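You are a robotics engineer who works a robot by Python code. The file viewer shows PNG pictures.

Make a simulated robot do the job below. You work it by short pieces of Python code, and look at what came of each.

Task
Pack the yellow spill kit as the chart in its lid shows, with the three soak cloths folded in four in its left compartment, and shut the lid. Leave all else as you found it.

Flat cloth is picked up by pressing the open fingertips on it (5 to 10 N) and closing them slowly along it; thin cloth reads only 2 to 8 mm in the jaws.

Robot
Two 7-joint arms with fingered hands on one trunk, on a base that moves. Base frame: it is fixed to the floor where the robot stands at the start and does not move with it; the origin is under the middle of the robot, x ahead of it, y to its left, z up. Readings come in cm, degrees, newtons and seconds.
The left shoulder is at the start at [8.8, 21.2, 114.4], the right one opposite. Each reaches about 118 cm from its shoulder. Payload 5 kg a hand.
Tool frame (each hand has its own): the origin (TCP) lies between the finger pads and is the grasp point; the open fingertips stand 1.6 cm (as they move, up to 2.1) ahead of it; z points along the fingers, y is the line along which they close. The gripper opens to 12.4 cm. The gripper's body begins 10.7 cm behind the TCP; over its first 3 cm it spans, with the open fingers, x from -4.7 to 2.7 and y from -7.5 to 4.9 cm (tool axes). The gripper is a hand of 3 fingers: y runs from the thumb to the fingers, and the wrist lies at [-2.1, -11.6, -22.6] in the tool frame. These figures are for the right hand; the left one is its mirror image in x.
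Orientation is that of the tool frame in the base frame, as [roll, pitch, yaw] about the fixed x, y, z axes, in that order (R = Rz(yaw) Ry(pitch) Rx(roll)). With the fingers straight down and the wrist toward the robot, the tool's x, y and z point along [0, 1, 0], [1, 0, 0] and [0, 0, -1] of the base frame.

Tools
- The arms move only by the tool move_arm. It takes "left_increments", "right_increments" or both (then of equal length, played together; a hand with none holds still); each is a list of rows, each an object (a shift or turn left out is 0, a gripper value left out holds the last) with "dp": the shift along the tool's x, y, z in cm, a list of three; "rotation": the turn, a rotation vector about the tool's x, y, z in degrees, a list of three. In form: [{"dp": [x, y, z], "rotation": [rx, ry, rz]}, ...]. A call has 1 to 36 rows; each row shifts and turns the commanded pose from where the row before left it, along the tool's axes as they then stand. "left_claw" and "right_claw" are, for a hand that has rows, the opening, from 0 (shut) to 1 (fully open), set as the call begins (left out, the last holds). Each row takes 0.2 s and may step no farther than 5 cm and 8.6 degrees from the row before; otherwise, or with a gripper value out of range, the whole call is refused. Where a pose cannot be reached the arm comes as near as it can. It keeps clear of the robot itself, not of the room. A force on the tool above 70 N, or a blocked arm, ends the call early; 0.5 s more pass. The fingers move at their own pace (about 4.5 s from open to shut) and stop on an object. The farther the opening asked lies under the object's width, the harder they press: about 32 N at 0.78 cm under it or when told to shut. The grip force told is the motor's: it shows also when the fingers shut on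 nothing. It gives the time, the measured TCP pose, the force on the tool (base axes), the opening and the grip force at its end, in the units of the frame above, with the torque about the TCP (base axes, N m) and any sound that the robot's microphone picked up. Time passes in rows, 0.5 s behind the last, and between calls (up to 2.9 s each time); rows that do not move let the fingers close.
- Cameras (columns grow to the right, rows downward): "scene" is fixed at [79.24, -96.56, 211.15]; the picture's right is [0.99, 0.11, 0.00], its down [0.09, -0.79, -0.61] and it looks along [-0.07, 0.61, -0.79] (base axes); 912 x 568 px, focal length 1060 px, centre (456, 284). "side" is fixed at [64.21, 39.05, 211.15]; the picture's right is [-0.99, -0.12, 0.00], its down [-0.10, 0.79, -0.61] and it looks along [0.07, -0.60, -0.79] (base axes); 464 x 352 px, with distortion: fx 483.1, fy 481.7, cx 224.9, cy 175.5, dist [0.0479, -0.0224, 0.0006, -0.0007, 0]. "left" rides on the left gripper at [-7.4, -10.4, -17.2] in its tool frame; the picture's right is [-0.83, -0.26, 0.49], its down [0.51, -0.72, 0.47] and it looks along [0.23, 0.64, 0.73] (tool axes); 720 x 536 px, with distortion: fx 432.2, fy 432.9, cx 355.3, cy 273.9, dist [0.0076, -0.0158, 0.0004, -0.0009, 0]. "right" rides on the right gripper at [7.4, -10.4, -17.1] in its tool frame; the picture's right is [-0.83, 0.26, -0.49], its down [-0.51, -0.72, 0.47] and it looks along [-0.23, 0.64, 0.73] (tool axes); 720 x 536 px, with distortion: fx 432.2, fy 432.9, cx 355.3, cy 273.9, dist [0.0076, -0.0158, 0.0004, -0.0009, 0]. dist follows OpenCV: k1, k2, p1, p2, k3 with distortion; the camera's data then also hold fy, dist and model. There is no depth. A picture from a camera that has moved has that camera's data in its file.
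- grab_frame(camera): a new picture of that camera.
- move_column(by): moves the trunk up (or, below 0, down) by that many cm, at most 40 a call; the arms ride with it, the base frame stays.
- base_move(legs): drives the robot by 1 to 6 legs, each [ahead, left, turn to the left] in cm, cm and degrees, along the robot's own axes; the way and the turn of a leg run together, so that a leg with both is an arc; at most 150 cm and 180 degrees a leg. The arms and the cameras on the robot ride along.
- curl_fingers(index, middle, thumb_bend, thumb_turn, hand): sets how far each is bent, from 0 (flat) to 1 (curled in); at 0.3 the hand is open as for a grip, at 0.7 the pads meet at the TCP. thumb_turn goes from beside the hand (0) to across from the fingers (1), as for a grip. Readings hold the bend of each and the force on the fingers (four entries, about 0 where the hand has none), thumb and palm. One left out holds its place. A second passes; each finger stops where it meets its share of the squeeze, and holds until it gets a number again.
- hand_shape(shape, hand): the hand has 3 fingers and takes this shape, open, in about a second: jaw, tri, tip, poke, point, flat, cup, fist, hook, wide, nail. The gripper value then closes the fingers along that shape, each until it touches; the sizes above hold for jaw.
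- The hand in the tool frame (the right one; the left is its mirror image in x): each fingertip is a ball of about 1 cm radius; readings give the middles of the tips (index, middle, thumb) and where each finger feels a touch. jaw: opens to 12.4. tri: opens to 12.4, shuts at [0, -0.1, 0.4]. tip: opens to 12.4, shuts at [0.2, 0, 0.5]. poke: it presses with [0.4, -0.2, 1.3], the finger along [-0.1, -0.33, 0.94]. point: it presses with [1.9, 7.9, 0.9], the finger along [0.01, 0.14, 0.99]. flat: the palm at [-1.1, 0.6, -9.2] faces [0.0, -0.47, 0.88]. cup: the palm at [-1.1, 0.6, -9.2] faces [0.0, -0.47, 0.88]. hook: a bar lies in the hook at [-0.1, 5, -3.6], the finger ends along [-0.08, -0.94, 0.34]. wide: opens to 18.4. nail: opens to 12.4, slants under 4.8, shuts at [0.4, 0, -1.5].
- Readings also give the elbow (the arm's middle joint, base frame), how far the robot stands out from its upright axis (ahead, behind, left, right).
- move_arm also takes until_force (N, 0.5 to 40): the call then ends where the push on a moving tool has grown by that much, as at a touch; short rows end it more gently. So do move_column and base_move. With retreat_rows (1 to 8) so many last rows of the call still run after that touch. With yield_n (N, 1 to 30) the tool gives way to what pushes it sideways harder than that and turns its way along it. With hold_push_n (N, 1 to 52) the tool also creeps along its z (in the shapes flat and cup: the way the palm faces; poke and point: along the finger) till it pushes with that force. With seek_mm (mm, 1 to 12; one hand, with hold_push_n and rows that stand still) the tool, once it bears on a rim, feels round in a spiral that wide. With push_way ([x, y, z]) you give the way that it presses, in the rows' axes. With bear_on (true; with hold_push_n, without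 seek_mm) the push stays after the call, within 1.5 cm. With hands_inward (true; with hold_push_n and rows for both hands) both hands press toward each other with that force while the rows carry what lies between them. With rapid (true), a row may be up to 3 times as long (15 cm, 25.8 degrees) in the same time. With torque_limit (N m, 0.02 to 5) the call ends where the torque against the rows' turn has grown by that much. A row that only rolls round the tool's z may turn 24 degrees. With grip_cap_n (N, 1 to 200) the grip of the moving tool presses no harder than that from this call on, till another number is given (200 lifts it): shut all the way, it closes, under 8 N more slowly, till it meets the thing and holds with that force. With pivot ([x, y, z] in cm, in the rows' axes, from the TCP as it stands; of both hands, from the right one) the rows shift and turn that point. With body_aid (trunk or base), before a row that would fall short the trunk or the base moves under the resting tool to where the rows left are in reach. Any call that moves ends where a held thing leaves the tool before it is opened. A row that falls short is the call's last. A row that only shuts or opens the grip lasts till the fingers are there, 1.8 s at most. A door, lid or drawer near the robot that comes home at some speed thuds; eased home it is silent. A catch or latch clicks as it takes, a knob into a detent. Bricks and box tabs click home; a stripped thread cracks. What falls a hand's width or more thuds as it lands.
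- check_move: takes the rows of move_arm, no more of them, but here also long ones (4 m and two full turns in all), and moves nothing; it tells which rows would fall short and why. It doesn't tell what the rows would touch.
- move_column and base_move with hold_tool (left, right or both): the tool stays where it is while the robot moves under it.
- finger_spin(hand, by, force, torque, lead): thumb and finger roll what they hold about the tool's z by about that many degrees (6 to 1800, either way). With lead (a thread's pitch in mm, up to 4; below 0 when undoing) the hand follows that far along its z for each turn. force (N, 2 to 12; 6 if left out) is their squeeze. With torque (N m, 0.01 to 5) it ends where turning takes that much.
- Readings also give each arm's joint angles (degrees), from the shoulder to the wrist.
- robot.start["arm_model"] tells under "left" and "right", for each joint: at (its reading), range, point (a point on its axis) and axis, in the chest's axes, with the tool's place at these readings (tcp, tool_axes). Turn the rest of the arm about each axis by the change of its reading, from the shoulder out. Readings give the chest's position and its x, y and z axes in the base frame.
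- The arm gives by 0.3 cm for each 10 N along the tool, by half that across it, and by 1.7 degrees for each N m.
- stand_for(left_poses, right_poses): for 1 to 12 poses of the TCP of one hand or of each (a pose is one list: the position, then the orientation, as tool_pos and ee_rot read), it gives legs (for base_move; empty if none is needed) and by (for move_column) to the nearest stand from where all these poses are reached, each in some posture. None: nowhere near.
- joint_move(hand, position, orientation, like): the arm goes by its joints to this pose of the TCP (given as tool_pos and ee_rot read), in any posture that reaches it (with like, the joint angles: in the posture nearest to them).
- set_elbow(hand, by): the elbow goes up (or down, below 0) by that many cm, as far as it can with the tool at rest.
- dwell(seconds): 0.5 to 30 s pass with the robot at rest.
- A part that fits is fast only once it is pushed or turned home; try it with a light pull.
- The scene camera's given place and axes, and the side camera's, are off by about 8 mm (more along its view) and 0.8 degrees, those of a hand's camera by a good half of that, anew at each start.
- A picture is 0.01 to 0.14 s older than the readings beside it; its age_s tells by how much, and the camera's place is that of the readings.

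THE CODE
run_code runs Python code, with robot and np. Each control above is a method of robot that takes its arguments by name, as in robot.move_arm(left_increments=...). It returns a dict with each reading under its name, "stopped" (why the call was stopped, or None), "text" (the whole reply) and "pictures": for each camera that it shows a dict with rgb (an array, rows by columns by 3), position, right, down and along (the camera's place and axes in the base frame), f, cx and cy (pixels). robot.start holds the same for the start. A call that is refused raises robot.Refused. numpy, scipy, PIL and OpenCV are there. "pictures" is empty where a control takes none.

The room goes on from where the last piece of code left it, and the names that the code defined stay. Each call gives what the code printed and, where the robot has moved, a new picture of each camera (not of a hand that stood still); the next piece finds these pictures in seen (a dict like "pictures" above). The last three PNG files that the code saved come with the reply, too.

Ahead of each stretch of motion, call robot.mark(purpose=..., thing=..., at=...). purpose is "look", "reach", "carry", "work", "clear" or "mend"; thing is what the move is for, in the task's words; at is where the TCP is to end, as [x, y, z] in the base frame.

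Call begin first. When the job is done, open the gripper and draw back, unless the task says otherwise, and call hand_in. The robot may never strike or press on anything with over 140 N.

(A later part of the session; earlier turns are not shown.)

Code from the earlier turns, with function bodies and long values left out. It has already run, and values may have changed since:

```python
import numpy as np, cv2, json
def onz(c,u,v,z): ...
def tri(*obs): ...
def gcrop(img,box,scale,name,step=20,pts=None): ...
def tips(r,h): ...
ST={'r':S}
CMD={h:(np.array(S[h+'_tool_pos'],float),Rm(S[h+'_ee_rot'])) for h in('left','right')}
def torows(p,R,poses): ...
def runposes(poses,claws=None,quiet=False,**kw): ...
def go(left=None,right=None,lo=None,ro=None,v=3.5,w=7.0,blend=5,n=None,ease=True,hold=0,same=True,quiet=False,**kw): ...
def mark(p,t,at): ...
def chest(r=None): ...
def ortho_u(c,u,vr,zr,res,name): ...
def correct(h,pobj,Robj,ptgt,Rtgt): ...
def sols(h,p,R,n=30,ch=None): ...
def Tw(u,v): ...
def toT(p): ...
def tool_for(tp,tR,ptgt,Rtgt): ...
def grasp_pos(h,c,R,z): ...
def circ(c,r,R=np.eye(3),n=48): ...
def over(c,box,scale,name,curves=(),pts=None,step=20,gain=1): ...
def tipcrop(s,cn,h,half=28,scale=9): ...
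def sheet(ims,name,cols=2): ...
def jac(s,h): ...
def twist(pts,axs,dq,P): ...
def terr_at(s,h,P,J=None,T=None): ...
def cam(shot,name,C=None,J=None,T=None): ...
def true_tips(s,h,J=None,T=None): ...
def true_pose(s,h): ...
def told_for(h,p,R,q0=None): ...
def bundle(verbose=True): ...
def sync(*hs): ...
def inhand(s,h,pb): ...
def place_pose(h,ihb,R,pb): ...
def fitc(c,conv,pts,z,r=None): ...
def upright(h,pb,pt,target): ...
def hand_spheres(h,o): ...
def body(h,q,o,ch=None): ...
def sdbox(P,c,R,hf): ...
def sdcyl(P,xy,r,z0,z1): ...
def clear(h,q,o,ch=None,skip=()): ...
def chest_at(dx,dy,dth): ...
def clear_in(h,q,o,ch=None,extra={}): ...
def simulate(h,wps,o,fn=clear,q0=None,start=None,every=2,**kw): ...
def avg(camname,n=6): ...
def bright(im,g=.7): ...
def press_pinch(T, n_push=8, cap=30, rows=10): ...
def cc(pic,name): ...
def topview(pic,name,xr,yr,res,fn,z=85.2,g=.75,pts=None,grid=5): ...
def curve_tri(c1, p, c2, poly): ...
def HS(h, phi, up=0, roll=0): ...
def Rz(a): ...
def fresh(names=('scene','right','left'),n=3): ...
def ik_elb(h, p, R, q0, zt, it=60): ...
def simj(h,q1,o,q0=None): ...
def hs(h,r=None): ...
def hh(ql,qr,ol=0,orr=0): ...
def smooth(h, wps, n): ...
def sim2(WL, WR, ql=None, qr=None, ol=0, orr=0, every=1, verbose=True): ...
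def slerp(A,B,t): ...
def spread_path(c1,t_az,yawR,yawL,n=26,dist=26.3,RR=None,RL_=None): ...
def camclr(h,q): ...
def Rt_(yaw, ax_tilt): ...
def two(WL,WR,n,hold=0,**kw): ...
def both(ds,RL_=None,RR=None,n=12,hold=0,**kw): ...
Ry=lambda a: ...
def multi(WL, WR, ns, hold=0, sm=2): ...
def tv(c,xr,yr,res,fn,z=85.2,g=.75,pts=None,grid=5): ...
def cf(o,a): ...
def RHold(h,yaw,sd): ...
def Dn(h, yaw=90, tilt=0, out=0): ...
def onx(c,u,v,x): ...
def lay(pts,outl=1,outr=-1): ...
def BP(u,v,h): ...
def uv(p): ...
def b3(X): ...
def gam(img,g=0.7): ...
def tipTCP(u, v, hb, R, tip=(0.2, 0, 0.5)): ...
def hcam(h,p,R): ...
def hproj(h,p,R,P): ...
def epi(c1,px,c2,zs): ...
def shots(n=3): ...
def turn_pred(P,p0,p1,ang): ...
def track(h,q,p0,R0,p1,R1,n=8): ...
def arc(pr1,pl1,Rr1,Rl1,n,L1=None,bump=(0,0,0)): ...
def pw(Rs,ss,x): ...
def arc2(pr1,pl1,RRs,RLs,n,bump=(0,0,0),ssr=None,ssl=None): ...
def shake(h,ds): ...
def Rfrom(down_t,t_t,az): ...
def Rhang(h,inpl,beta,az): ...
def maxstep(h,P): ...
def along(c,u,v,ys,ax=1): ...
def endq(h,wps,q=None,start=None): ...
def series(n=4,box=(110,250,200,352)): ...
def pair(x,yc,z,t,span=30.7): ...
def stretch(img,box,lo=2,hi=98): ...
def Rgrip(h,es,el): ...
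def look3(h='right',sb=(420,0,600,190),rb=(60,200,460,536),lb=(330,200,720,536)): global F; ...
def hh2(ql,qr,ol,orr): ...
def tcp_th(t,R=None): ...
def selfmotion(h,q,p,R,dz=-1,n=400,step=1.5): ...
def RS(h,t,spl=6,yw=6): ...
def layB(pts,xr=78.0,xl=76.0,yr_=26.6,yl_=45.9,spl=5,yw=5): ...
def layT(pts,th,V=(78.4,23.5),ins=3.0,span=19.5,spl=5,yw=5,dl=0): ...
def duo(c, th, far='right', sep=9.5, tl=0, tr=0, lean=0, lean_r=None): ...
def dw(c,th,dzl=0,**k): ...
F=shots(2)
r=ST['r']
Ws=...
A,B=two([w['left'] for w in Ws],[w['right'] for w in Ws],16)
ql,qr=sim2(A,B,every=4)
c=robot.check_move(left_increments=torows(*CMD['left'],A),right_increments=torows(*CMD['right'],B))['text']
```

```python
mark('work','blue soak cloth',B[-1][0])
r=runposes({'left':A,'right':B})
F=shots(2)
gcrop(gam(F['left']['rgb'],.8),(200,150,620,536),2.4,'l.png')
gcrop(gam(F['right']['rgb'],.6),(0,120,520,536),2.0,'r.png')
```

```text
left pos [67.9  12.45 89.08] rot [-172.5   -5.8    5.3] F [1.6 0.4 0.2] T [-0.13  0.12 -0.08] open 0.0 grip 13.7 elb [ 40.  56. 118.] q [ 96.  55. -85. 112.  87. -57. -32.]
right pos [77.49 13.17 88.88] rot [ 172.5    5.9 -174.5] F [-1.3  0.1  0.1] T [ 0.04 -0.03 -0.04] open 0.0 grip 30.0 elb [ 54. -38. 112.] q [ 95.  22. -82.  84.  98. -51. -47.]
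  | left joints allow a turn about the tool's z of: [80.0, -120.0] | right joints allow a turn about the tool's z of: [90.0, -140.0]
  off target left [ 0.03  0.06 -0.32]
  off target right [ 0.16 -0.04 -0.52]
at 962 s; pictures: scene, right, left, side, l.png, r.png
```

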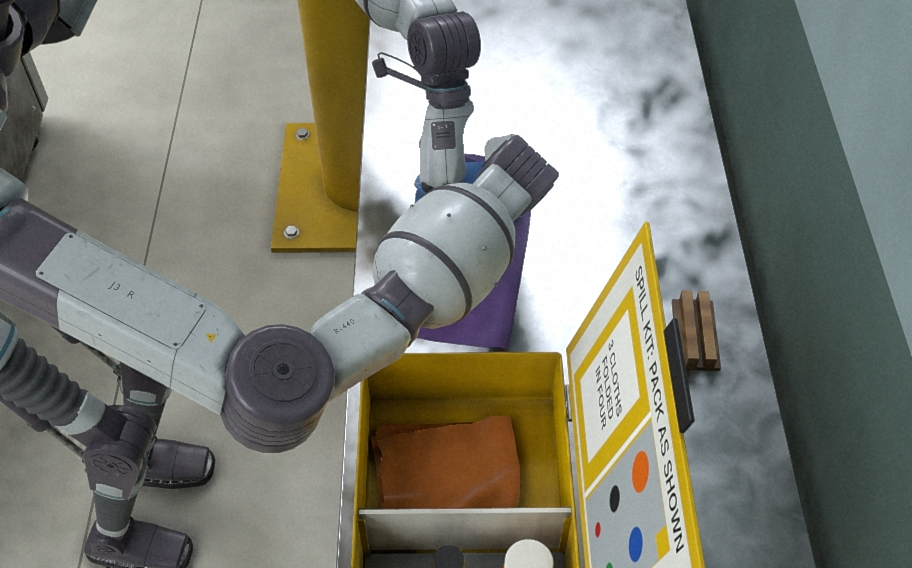

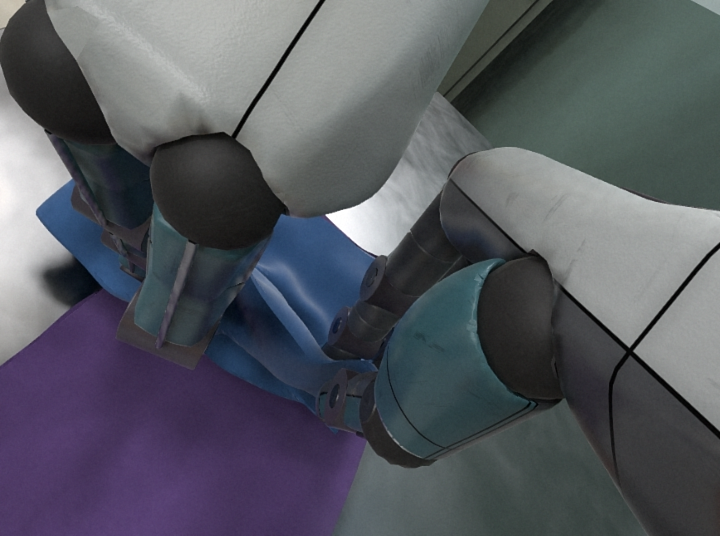

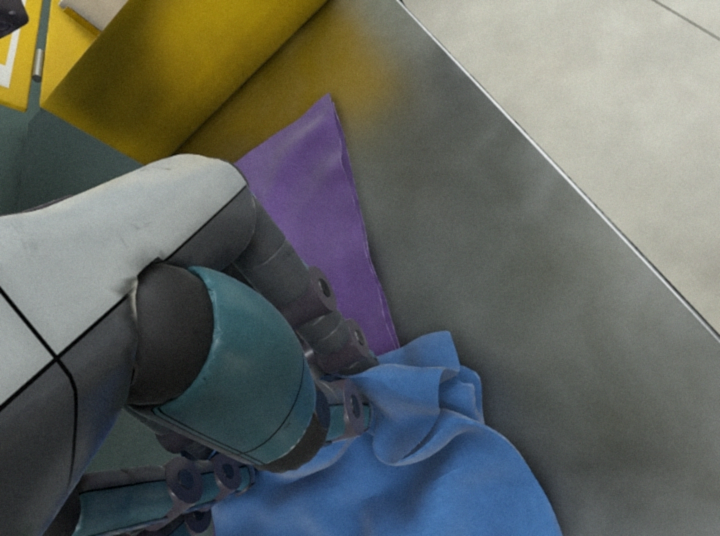

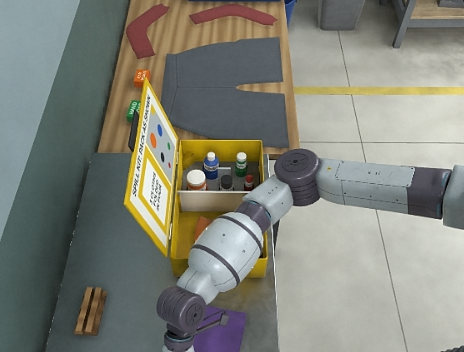

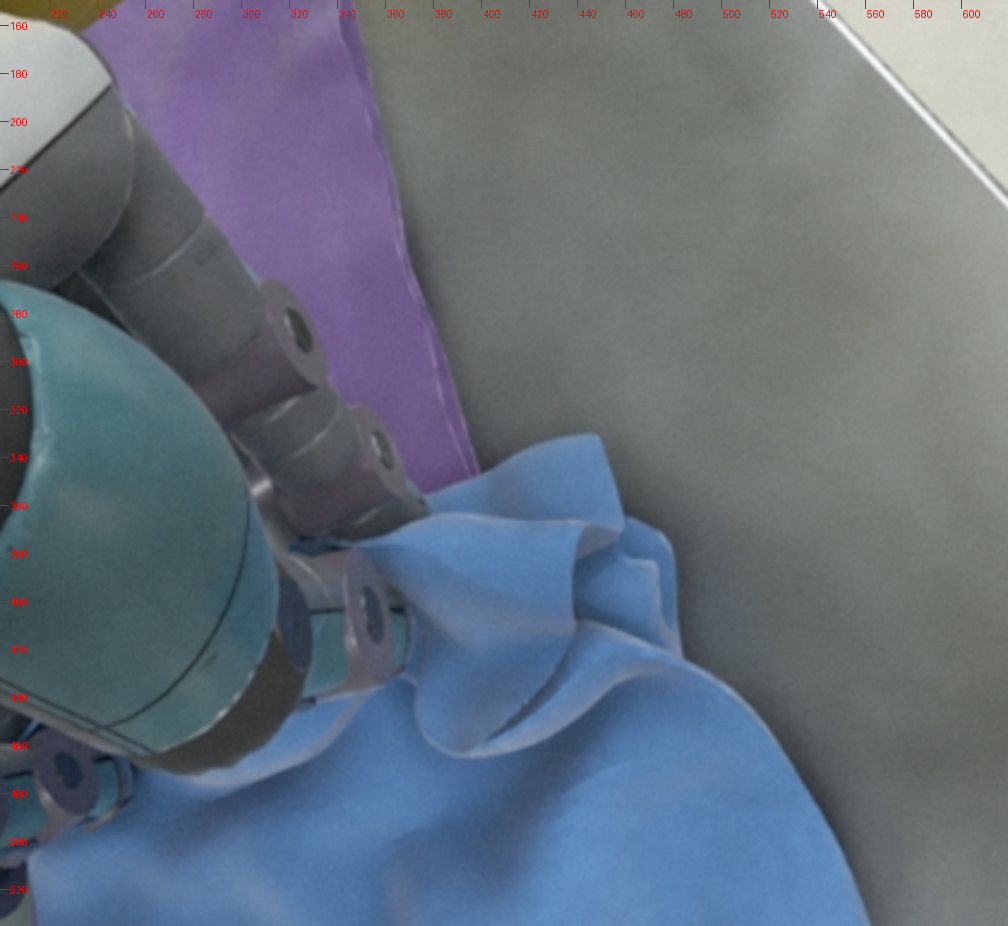

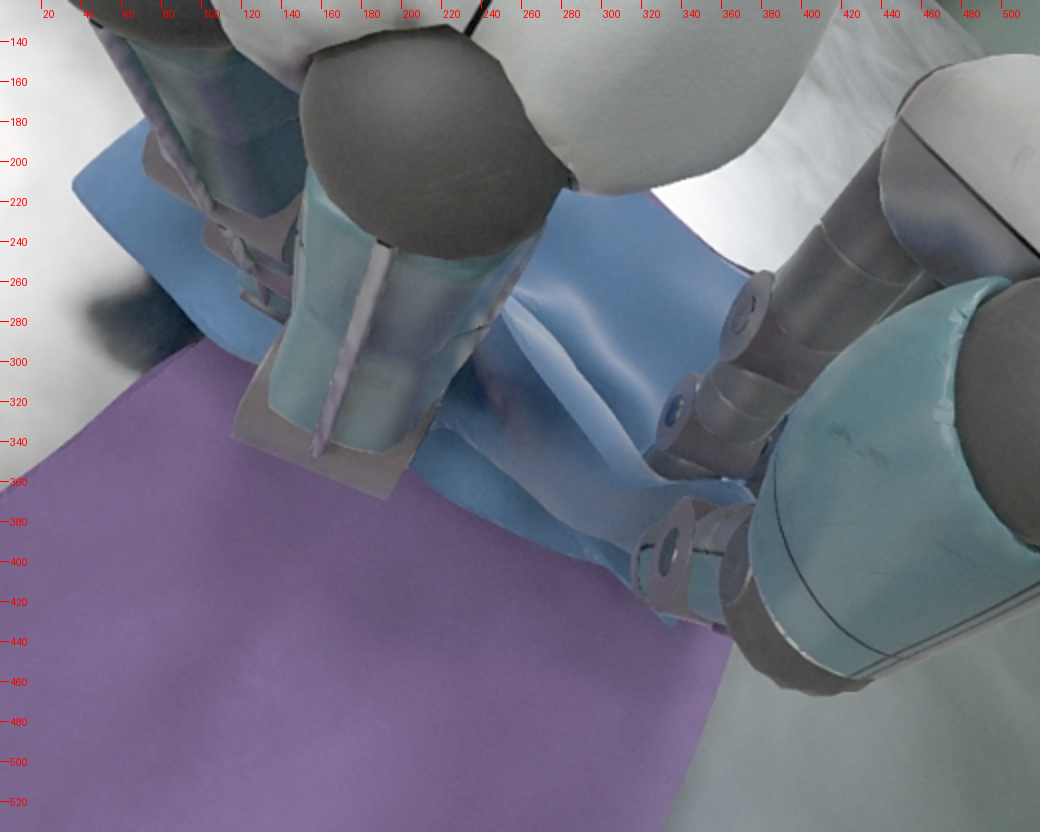

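```python
print('near lobe',tri((F['left'],448,330),(F['right'],36,212)))
for px in[(448,330),(400,346),(460,365),(478,378),(473,385),(484,423),(520,455),(562,535),(213,510),(395,464)]:
    print('L',px,[np.round(onz(F['left'],*px,z),1) for z in(85.4,86.5,88)])
for px in[(36,212),(100,287),(125,300),(205,353),(250,383),(300,403),(336,432),(322,215),(375,256),(365,440)]:
    print('R',px,[np.round(onz(F['right'],*px,z),1) for z in(85.6,86.5,88)])
gcrop(gam(F['scene']['rgb'],.8),(400,120,560,240),6,'s.png')
for px in[(468,156),(483,158),(417,190),(420,178),(530,212)]:
    print('S',px,np.round(onz(F['scene'],*px,85.6),1))
```

```text
near lobe (array([62.77, 11.69, 86.95]), [0.06, 0.06])
L (448, 330) [array([63.1, 11.1, 85.4]), array([62.8, 11.5, 86.5]), array([62.5, 12.1, 88. ])]
L (400, 346) [array([65.9, 10.7, 85.4]), array([65.5, 11.1, 86.5]), array([64.9, 11.7, 88. ])]
L (460, 365) [array([63.2, 13. , 85.4]), array([62.9, 13.3, 86.5]), array([62.6, 13.7, 88. ])]
L (478, 378) [array([62.7, 13.9, 85.4]), array([62.4, 14.2, 86.5]), array([62.1, 14.5, 88. ])]
L (473, 385) [array([63. , 14.1, 85.4]), array([62.7, 14.4, 86.5]), array([62.4, 14.7, 88. ])]
L (484, 423) [array([63.2, 15.9, 85.4]), array([62.9, 16. , 86.5]), array([62.6, 16.3, 88. ])]
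L (520, 455) [array([62.3, 17.6, 85.4]), array([62. , 17.7, 86.5]), array([61.7, 17.8, 88. ])]
L (562, 535) [array([62. , 20.8, 85.4]), array([61.8, 20.7, 86.5]), array([61.5, 20.5, 88. ])]
L (213, 510) [array([81.2, 14.9, 85.4]), array([80. , 15.1, 86.5]), array([78.3, 15.4, 88. ])]
L (395, 464) [array([68.2, 16.1, 85.4]), array([67.7, 16.3, 86.5]), array([66.9, 16.5, 88. ])]
R (36, 212) [array([62.3, 12.6, 85.6]), array([62.6, 12. , 86.5]), array([63.3, 11. , 88. ])]
R (100, 287) [array([66.3, 11.5, 85.6]), array([66.4, 11. , 86.5]), array([66.7, 10.1, 88. ])]
R (125, 300) [array([67.3, 11.7, 85.6]), array([67.5, 11.2, 86.5]), array([67.7, 10.3, 88. ])]
R (205, 353) [array([71.4, 11.9, 85.6]), array([71.3, 11.3, 86.5]), array([71.2, 10.4, 88. ])]
R (250, 383) [array([73.9, 12. , 85.6]), array([73.7, 11.4, 86.5]), array([73.4, 10.5, 88. ])]
R (300, 403) [array([76.6, 12.7, 85.6]), array([76.3, 12.1, 86.5]), array([75.7, 11.1, 88. ])]
R (336, 432) [array([79.1, 12.5, 85.6]), array([78.6, 12. , 86.5]), array([77.8, 11. , 88. ])]
R (322, 215) [array([72.3, 25.9, 85.6]), array([72.2, 24.7, 86.5]), array([72. , 22.6, 88. ])]
R (375, 256) [array([77.3, 26.4, 85.6]), array([76.9, 25.1, 86.5]), array([76.3, 23. , 88. ])]
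R (365, 440) [array([80.8, 13.2, 85.6]), array([80.3, 12.6, 86.5]), array([79.4, 11.5, 88. ])]
S (468, 156) [70.1 25.8 85.6]
S (483, 158) [72.6 25.6 85.6]
S (417, 190) [62.7 17.4 85.6]
S (420, 178) [62.8 20.1 85.6]
S (530, 212) [80.9 14.5 85.6]
at 962 s; pictures: s.png
```

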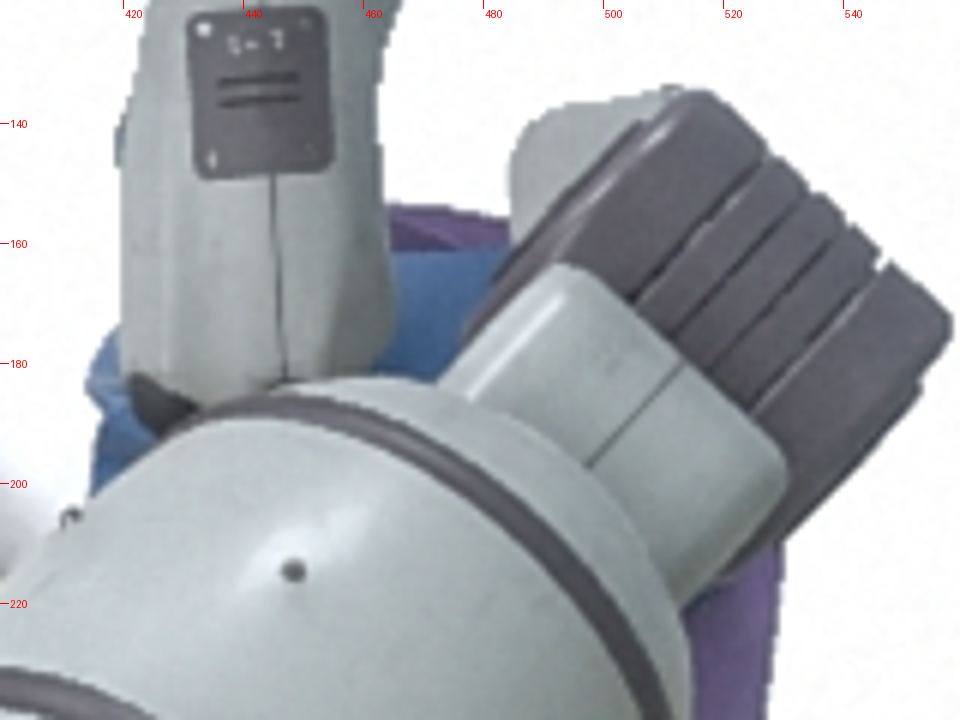

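```python
Ws=[dw((72.7,11.3,90.6),9,lean=-6,tl=12,tr=12),dw((72.8,10.2,89.8),12,lean=-6,tl=16,tr=16)]
A,B=two([w['left'] for w in Ws],[w['right'] for w in Ws],6)
print(maxstep('left',A),maxstep('right',B))
ql,qr=sim2(A,B,every=5)
print(camclr('right',qr),camclr('left',ql),clear('right',qr,0))
```

```text
(np.float64(0.96), np.float64(2.91)) (np.float64(0.68), np.float64(2.91))
0 L [68. 12. 90.] [ 97.  54. -85. 112.  86. -57. -31.] [ 41.  56. 118.] R [77. 13. 90.] [ 95.  23. -81.  84.  99. -50. -48.] [ 54. -38. 112.] hh 3.2
5 L [68.  9. 90.] [100.  48. -87. 112.  77. -64. -14.] [ 45.  52. 118.] R [77. 11. 90.] [ 90.  24. -75.  81. 110. -55. -65.] [ 52. -39. 109.] hh 3.2
{'Ltable': (2.8, 0), 'Rbox': (5.2, 5), 'Rtable': (3.1, 0), 'hh': (3.2, 0), 'ikL': (-0.0, 0), 'ikR': (-0.0, 0)}
3.0 4.8 {'lid': 9.6, 'handle': 24.4, 'box': 5.2, 'wall': 29.5, 'table': 3.2, 'stand': 23.4, 'post': 78.0}
at 962 s; pictures: none, as the robot has not moved
```

```python
Ws=[dw((72.7,11.3,90.6),9,lean=-6,tl=11,tr=11),dw((72.8,10.2,89.8),12,lean=-6,tl=14,tr=14)]
A,B=two([w['left'] for w in Ws],[w['right'] for w in Ws],6)
mark('work','blue soak cloth',B[-1][0])
r=runposes({'left':A,'right':B})
F=shots(2)
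gcrop(gam(F['left']['rgb'],.8),(200,150,620,536),2.4,'l.png')
gcrop(gam(F['right']['rgb'],.6),(0,120,520,536),2.0,'r.png')
```

```text
left pos [68.26  9.31 89.5 ] rot [-166.4   -5.7   12.2] F [ 2.4  1.  -0.4] T [-0.19  0.25 -0.1 ] open 0.0 grip 13.7 elb [ 44.  53. 118.] q [100.  49. -88. 112.  78. -62. -15.]
right pos [77.63 11.19 89.31] rot [ 166.3    5.9 -167.8] F [-1.6  0.1  0. ] T [ 0.03 -0.04 -0.08] open 0.0 grip 30.1 elb [ 53. -39. 110.] q [ 91.  23. -77.  81. 108. -55. -63.]
  | left joints allow a turn about the tool's z of: [80.0, -140.0] | right joints allow a turn about the tool's z of: [90.0, -130.0]
  off target left [ 0.11  0.1  -0.3 ]
  off target right [ 0.18  0.   -0.49]
at 963 s; pictures: scene, right, left, side, l.png, r.png
```

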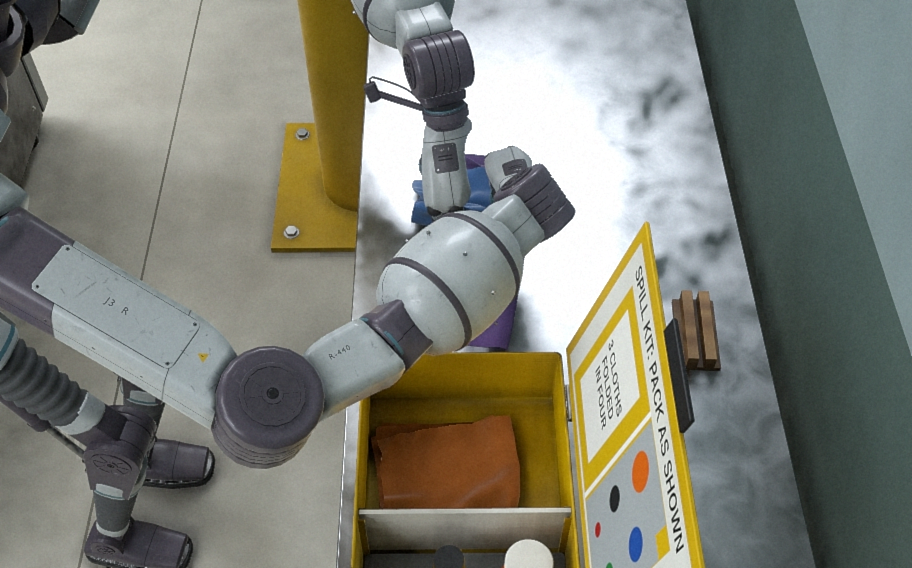

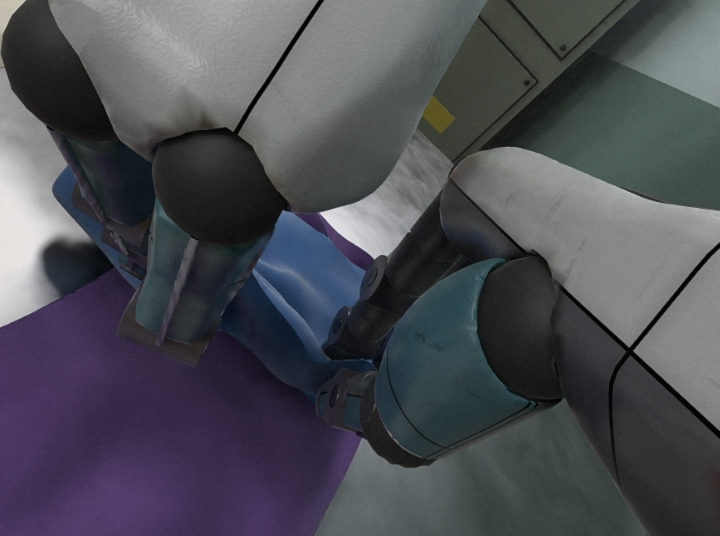

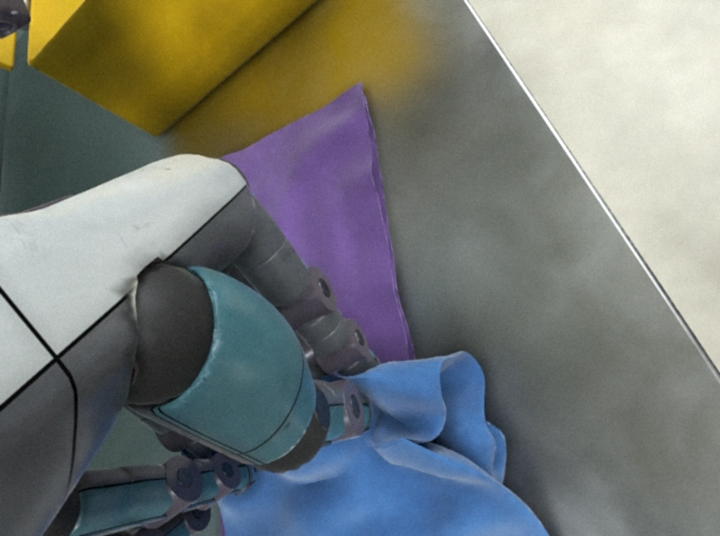

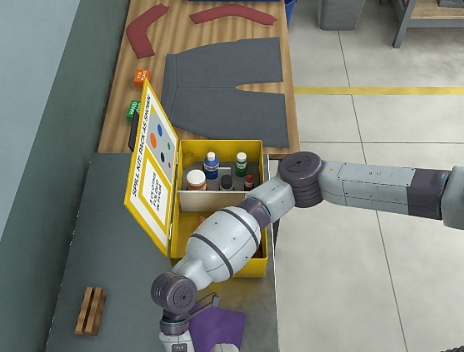

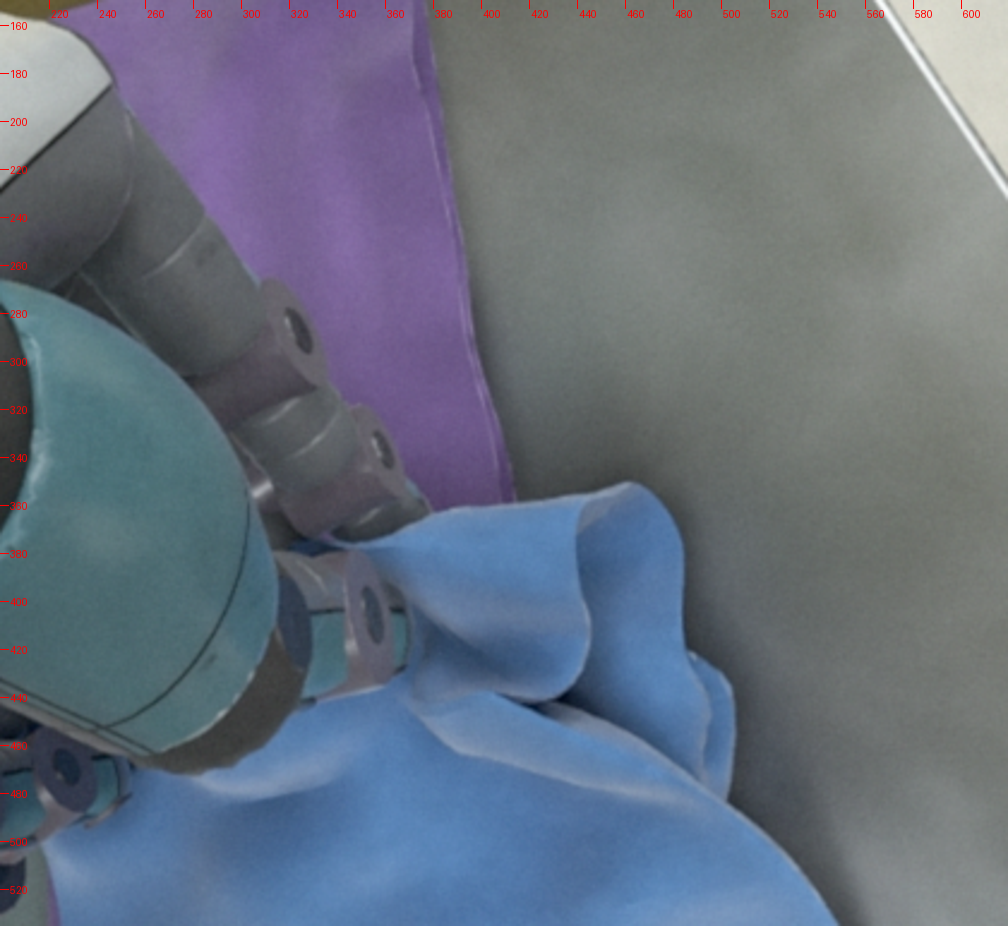

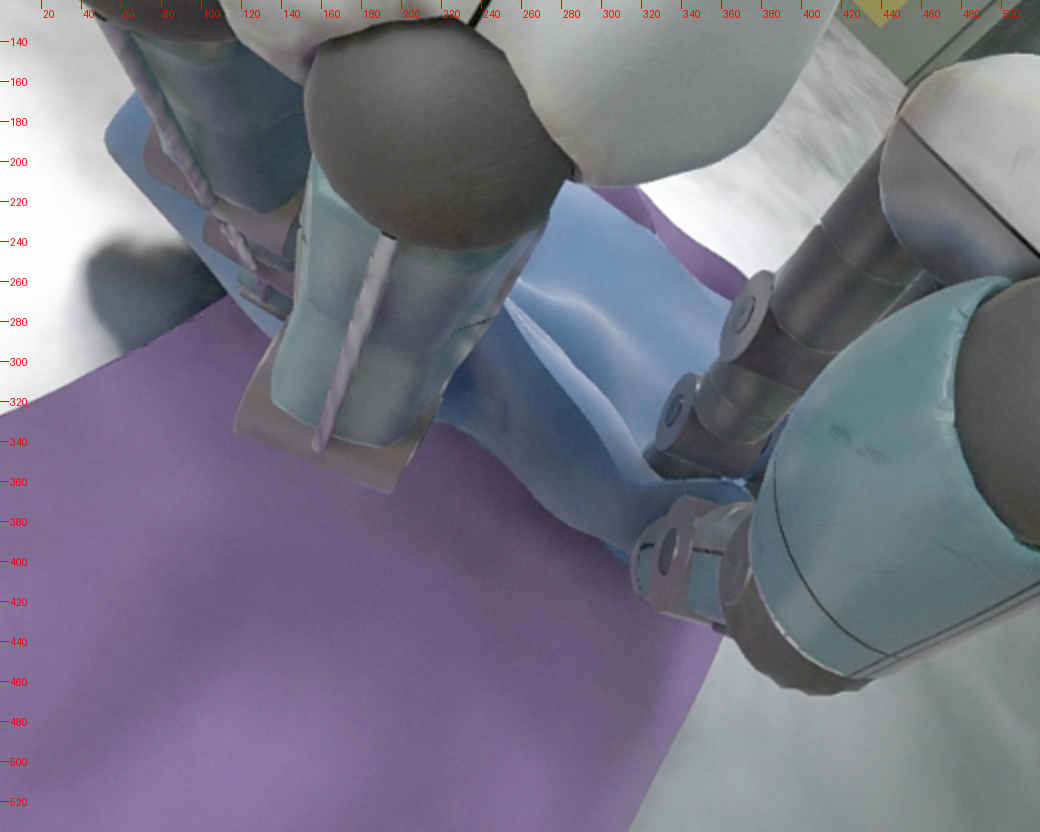

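```python
Ws=[dw((73.2,7.7,89.3),12,lean=-6,tl=14,tr=14),dw((73.0,7.4,90.6),6,lean=-6,tl=10,tr=10),dw((72.9,7.3,90.6),-2,lean=-6,tl=4,tr=7)]
A,B=multi([w['left'] for w in Ws],[w['right'] for w in Ws],[6,5,6],sm=1)
print(len(A),maxstep('left',A),maxstep('right',B))
ql,qr=sim2(A,B,every=6,ol=10,orr=10)
print(camclr('right',qr),camclr('left',ql))
c=robot.check_move(left_increments=torows(*CMD['left'],A),right_increments=torows(*CMD['right'],B))['text'];print(c[:200])
```

```text
18 (np.float64(0.43), np.float64(1.75)) (np.float64(0.43), np.float64(1.51))
0 L [68.  9. 90.] [100.  49. -88. 113.  78. -62. -15.] [ 44.  53. 118.] R [77. 11. 90.] [ 91.  24. -76.  81. 109. -55. -63.] [ 53. -39. 110.] hh 3.2
6 L [69.  7. 89.] [100.  46. -88. 112.  77. -62. -14.] [ 46.  51. 118.] R [78.  9. 89.] [ 91.  26. -76.  82. 109. -56. -64.] [ 52. -41. 110.] hh 3.2
12 L [68.  7. 91.] [ 99.  49. -86. 112.  85. -59. -27.] [ 44.  53. 118.] R [78.  8. 91.] [ 95.  28. -80.  88. 101. -51. -49.] [ 52. -43. 113.] hh 3.2
17 L [68.  7. 91.] [ 97.  50. -84. 110.  92. -56. -39.] [ 43.  54. 117.] R [78.  7. 91.] [ 96.  30. -83.  91.  94. -48. -38.] [ 52. -44. 114.] hh 3.4
{'Ltable': (1.4, 4), 'Rbox': (5.6, 4), 'Rtable': (1.6, 5), 'hh': (3.2, 0), 'ikL': (-0.0, 0), 'ikR': (-0.0, 0)}
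4.6 3.8
every row is in reach
left fingertips at the last pose, as now bent (base frame): [[67.5, 7.4, 89.7], [69.9, 7.2, 89.8], [68.7, 8.9, 90.0]]
right fingertips at the last pose, as now bent (base frame):
at 963 s; pictures: scene, side
```

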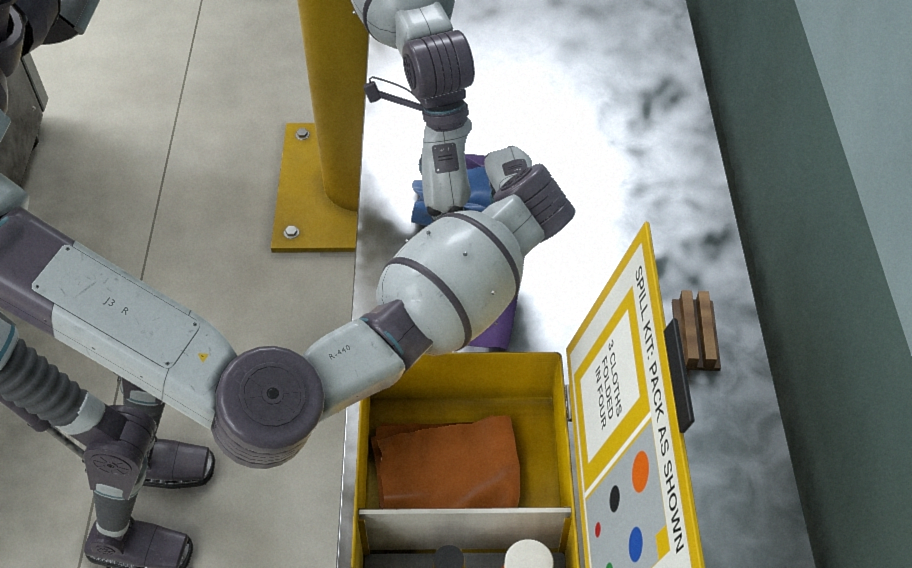

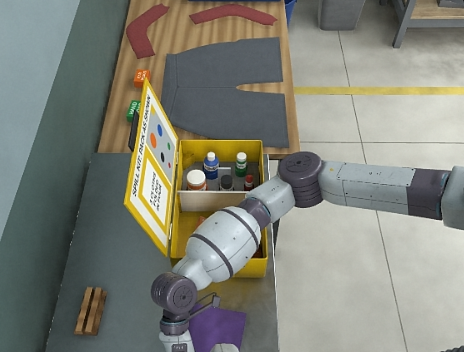

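```python
A=[CMD['left']]+A;B=[CMD['right']]+B
mark('clear','blue soak cloth',B[-1][0])
r=runposes({'left':A,'right':B},{'left':10/12.4,'right':10/12.4})
F=shots(2)
gcrop(gam(F['left']['rgb'],.8),(200,150,620,536),2.4,'l.png')
gcrop(gam(F['right']['rgb'],.6),(0,120,520,536),2.0,'r.png')
```

```text
left pos [68.24  7.46 90.24] rot [-176.6   -6.1   -1.6] F [ 0.8  1.  -0.3] T [-0.19  0.15 -0.08] open 9.88 grip 0.1 elb [ 43.  54. 117.] q [ 96.  51. -84. 110.  92. -56. -39.]
right pos [77.89  7.17 90.19] rot [173.1   5.8 178.4] F [-0.4  0.1 -0.2] T [-0.02 -0.05 -0.04] open 9.69 grip 0.1 elb [ 52. -43. 114.] q [ 96.  29. -82.  90.  95. -48. -39.]
  | left joints allow a turn about the tool's z of: [90.0, -160.0] | right joints allow a turn about the tool's z of: [90.0, -150.0]
  off target left [ 0.09 -0.01 -0.36]
  off target right [ 0.24  0.04 -0.41]
at 968 s; pictures: scene, right, left, side, l.png, r.png
```

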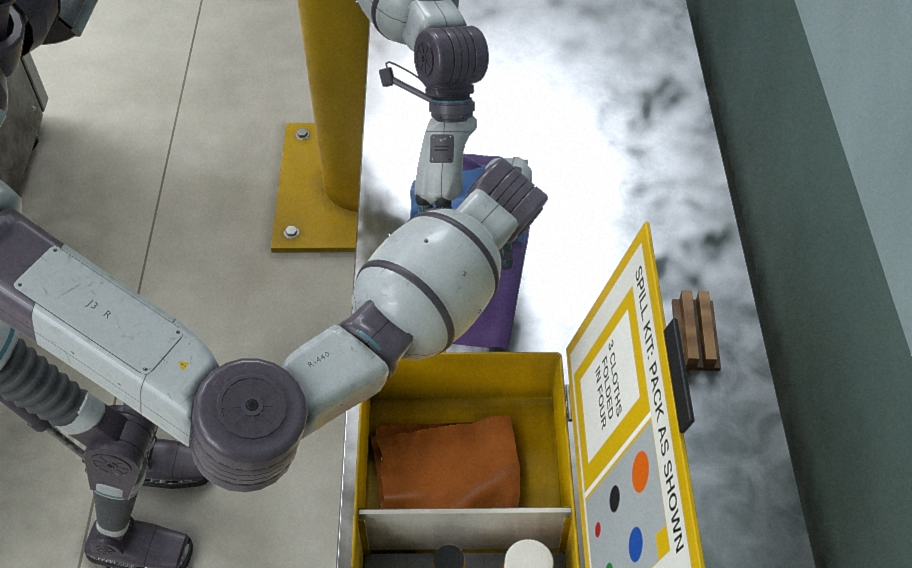

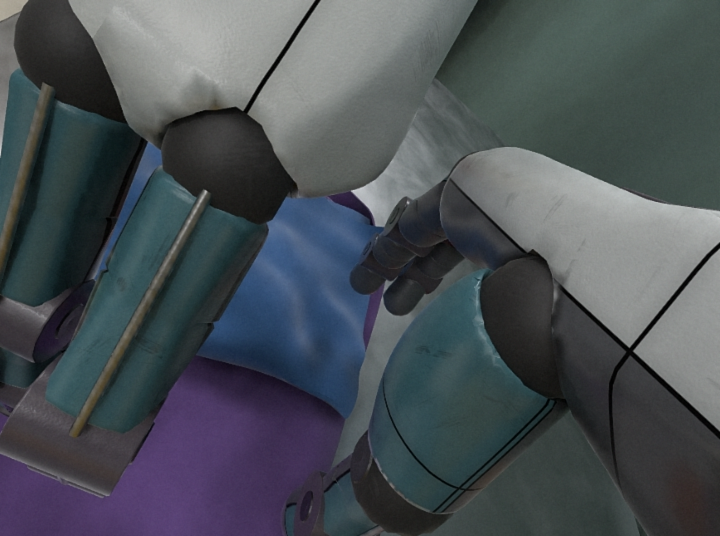

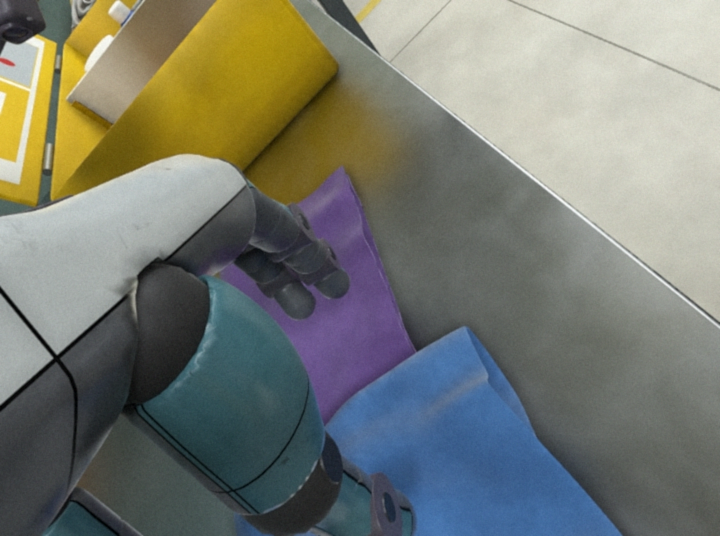

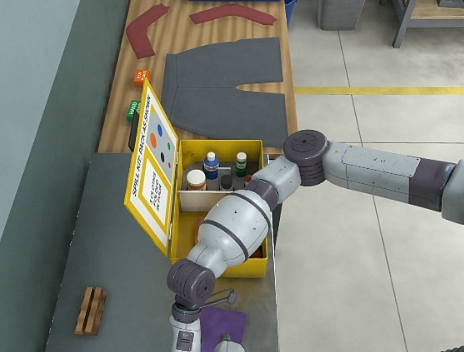

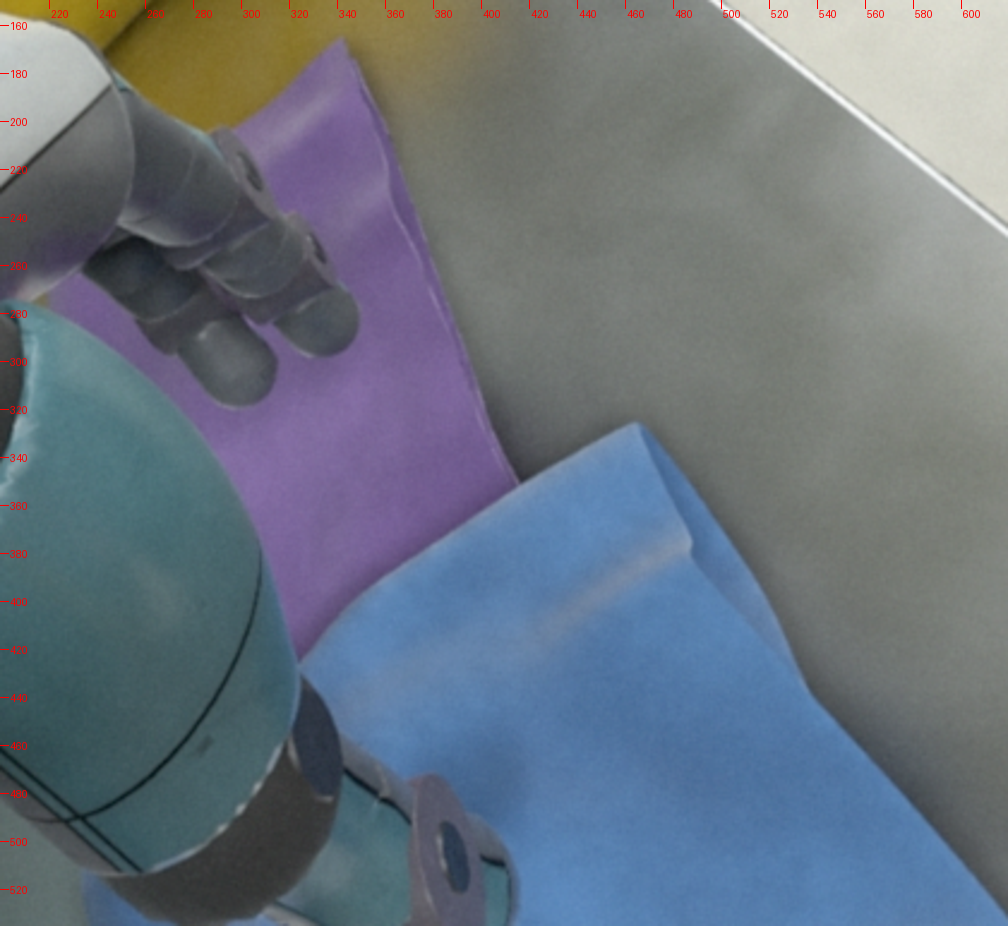

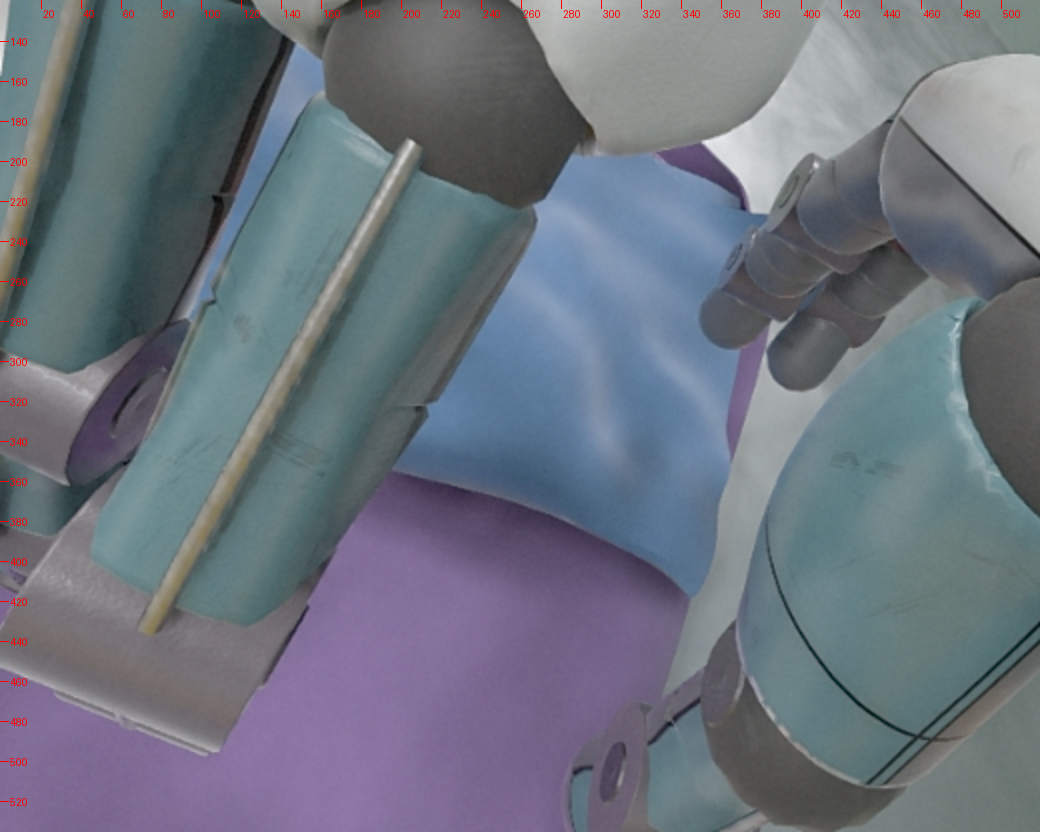

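```python
for px in[(465,326),(416,351),(360,390),(326,425),(487,376),(538,440),(620,533),(343,167),(395,290),(236,516)]:
    print('L',px,[np.round(onz(F['left'],*px,z),1) for z in(85.4,86.2,87)])
for px in[(197,355),(270,375),(345,418),(358,380),(364,345),(378,280),(383,227),(328,196),(352,192),(372,222),(332,465)]:
    print('R',px,[np.round(onz(F['right'],*px,z),1) for z in(85.4,86.2,87)])
gcrop(gam(F['scene']['rgb'],.8),(400,130,560,360),4.4,'s.png')
for px in[(468,156),(465,169),(480,167),(411,190),(411,215),(531,228),(509,349),(460,346),(524,262),(528,160)]:
    print('S',px,np.round(onz(F['scene'],*px,85.6),1))
r=ST['r']
for h in('left','right'): print(h,np.round(tips(r,h),2))
```

```text
L (465, 326) [array([62.6,  6.2, 85.4]), array([62.5,  6.6, 86.2]), array([62.4,  7. , 87. ])]
L (416, 351) [array([65.7,  5.9, 85.4]), array([65.5,  6.3, 86.2]), array([65.2,  6.7, 87. ])]
L (360, 390) [array([69.9,  6. , 85.4]), array([69.5,  6.4, 86.2]), array([69.1,  6.8, 87. ])]
L (326, 425) [array([72.8,  6.7, 85.4]), array([72.3,  7.1, 86.2]), array([71.8,  7.4, 87. ])]
L (487, 376) [array([63. ,  9.1, 85.4]), array([62.8,  9.4, 86.2]), array([62.7,  9.7, 87. ])]
L (538, 440) [array([62.4, 12.7, 85.4]), array([62.3, 12.9, 86.2]), array([62.2, 13. , 87. ])]
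L (620, 533) [array([61.6, 16.9, 85.4]), array([61.5, 16.9, 86.2]), array([61.4, 16.8, 87. ])]
L (343, 167) [array([ 64.5, -10.7,  85.4]), array([64.3, -9.7, 86.2]), array([64.1, -8.7, 87. ])]
L (395, 290) [array([65.2,  1.7, 85.4]), array([65. ,  2.2, 86.2]), array([64.8,  2.8, 87. ])]
L (236, 516) [array([81. ,  8.6, 85.4]), array([80.2,  8.9, 86.2]), array([79.4,  9.2, 87. ])]
R (197, 355) [array([71.6,  7.1, 85.4]), array([71.5,  6.7, 86.2]), array([71.4,  6.2, 87. ])]
R (270, 375) [array([75.5,  8.2, 85.4]), array([75.2,  7.7, 86.2]), array([74.9,  7.2, 87. ])]
R (345, 418) [array([80.6,  8.1, 85.4]), array([80.1,  7.7, 86.2]), array([79.6,  7.2, 87. ])]
R (358, 380) [array([80.9, 10.9, 85.4]), array([80.4, 10.3, 86.2]), array([79.9,  9.7, 87. ])]
R (364, 345) [array([80.8, 13.5, 85.4]), array([80.3, 12.8, 86.2]), array([79.8, 12.1, 87. ])]
R (378, 280) [array([80.8, 19.8, 85.4]), array([80.3, 18.9, 86.2]), array([79.8, 17.9, 87. ])]
R (383, 227) [array([80.2, 26. , 85.4]), array([79.7, 24.8, 86.2]), array([79.3, 23.6, 87. ])]
R (328, 196) [array([74.6, 24.7, 85.4]), array([74.4, 23.6, 86.2]), array([74.1, 22.4, 87. ])]
R (352, 192) [array([76.4, 27.4, 85.4]), array([76.1, 26.1, 86.2]), array([75.8, 24.8, 87. ])]
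R (372, 222) [array([79. , 25.6, 85.4]), array([78.6, 24.4, 86.2]), array([78.2, 23.2, 87. ])]
R (332, 465) [array([80.4,  5.4, 85.4]), array([79.9,  5. , 86.2]), array([79.5,  4.6, 87. ])]
S (468, 156) [70.1 25.8 85.6]
S (465, 169) [69.9 22.8 85.6]
S (480, 167) [72.3 23.5 85.6]
S (411, 190) [61.7 17.3 85.6]
S (411, 215) [62.3 12.1 85.6]
S (531, 228) [81.2 11.2 85.6]
S (509, 349) [ 79.3 -11.8  85.6]
S (460, 346) [ 72.3 -11.9  85.6]
S (524, 262) [80.5  4.3 85.6]
S (528, 160) [80.  25.8 85.6]
left [[67.4   1.52 89.35]
 [69.73  1.5  89.56]
 [68.48 13.54 90.31]]
right [[77.16 13.13 90.26]
 [79.49 13.09 90.61]
 [77.87  1.23 89.16]]
at 968 s; pictures: s.png
```

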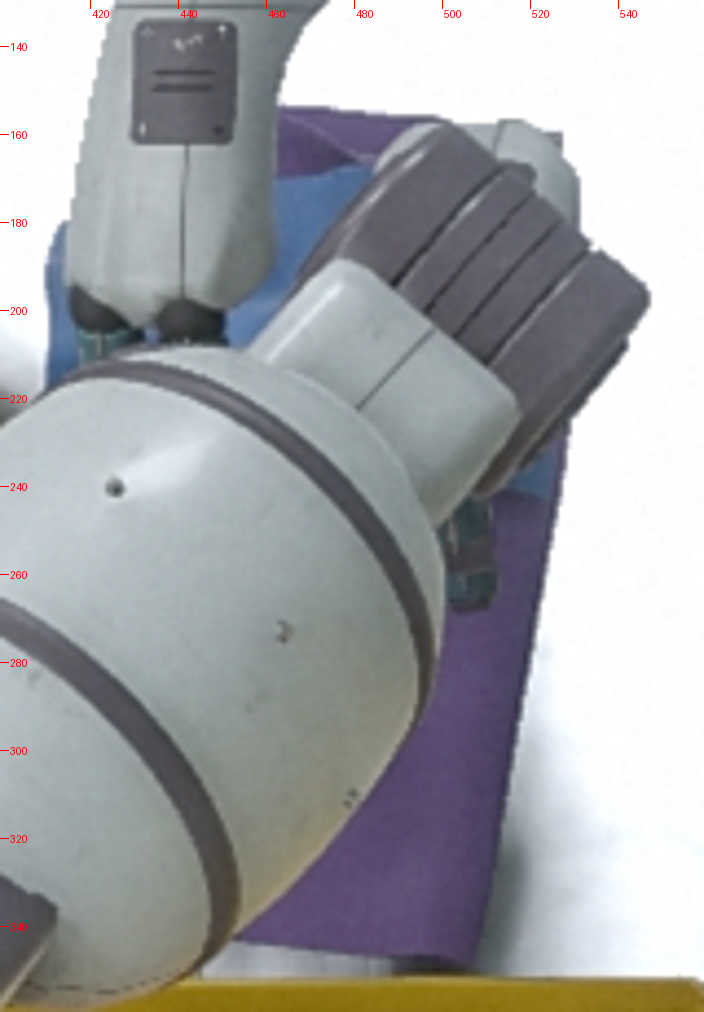

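```python
cP=np.array([72.4,7.1,0]);thP=-2
T=duo(cP+[0,0,87.3],thP,lean=-6,tl=1,tr=4)
mark('reach','purple and blue soak cloths',T['right'][0])
r=go(**{h:[(T[h][0]+[0,0,1.0],T[h][1])] for h in T},n=5,lo=8,ro=8,quiet=True)
r=go(**{h:[(T[h][0]+[0,0,-.6],T[h][1])] for h in T},v=.35,ease=False,until_force=3)
T0={h:np.array(r[h+'_torque']) for h in T}
r=go(**{h:[] for h in T},n=3,hold_push_n=8)
for h in T: print(h,np.round(tips(r,h),2),r[h+'_finger forces'])
```

```text
STOPPED: stopped in row 4 (right hand): the force on the tool changed by as much as was asked; the commanded pose now lies on the row's line, as far along as the tool got
left pos [67.72  7.31 87.19] rot [-179.3   -5.9   -1.9] F [ 1.   1.2 -0.1] T [-0.18  0.14 -0.09] open 7.92 grip 0.1 elb [ 42.  54. 115.] q [ 93.  51. -84. 109.  93. -52. -43.]
right pos [77.37  7.   87.18] rot [176.1   6.2 178.3] F [-0.9 -0.1  1. ] T [ 0.11 -0.09 -0.06] open 7.98 grip 0.1 elb [ 53. -43. 113.] q [ 96.  28. -85.  90.  91. -48. -37.]
  | left joints allow a turn about the tool's z of: [90.0, -130.0] | right joints allow a turn about the tool's z of: [90.0, -150.0] | stopped in row 4 (right hand): the force on the tool changed by as much as was asked; the commanded pose now lies on the row's line, as far along as the tool got
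  off target left [0.07 0.04 0.49]
  off target right [0.22 0.07 0.48]
left pos [67.7   7.3  86.88] rot [-179.1   -6.1   -1.8] F [0.8 0.5 8.3] T [ 0.05  0.19 -0.06] open 8.29 grip 0.0 elb [ 42.  54. 115.] q [ 92.  51. -84. 109.  92. -52. -43.]
right pos [77.34  7.01 87.12] rot [176.5   6.3 178.3] F [-0.6  0.6  7.6] T [-0.3  -0.02 -0.06] open 8.04 grip 0.0 elb [ 53. -43. 113.] q [ 96.  28. -85.  90.  91. -48. -37.]
  | left joints allow a turn about the tool's z of: [90.0, -130.0] | right joints allow a turn about the tool's z of: [80.0, -150.0]
  off target left [-0.02 -0.01 -0.31]
left [[66.82  2.42 86.17]
 [69.2   2.23 86.5 ]
 [67.88 12.45 86.53]] [0.1, 0.1, 0.0, 0.0, 0.1, 0.0]
right [[76.71 11.97 86.86]
 [78.97 12.01 87.15]
 [77.38  1.97 86.45]] [0.0, 0.0, 0.0, 0.1, 0.1, 0.0]
at 972 s; pictures: scene, right, left, side
```

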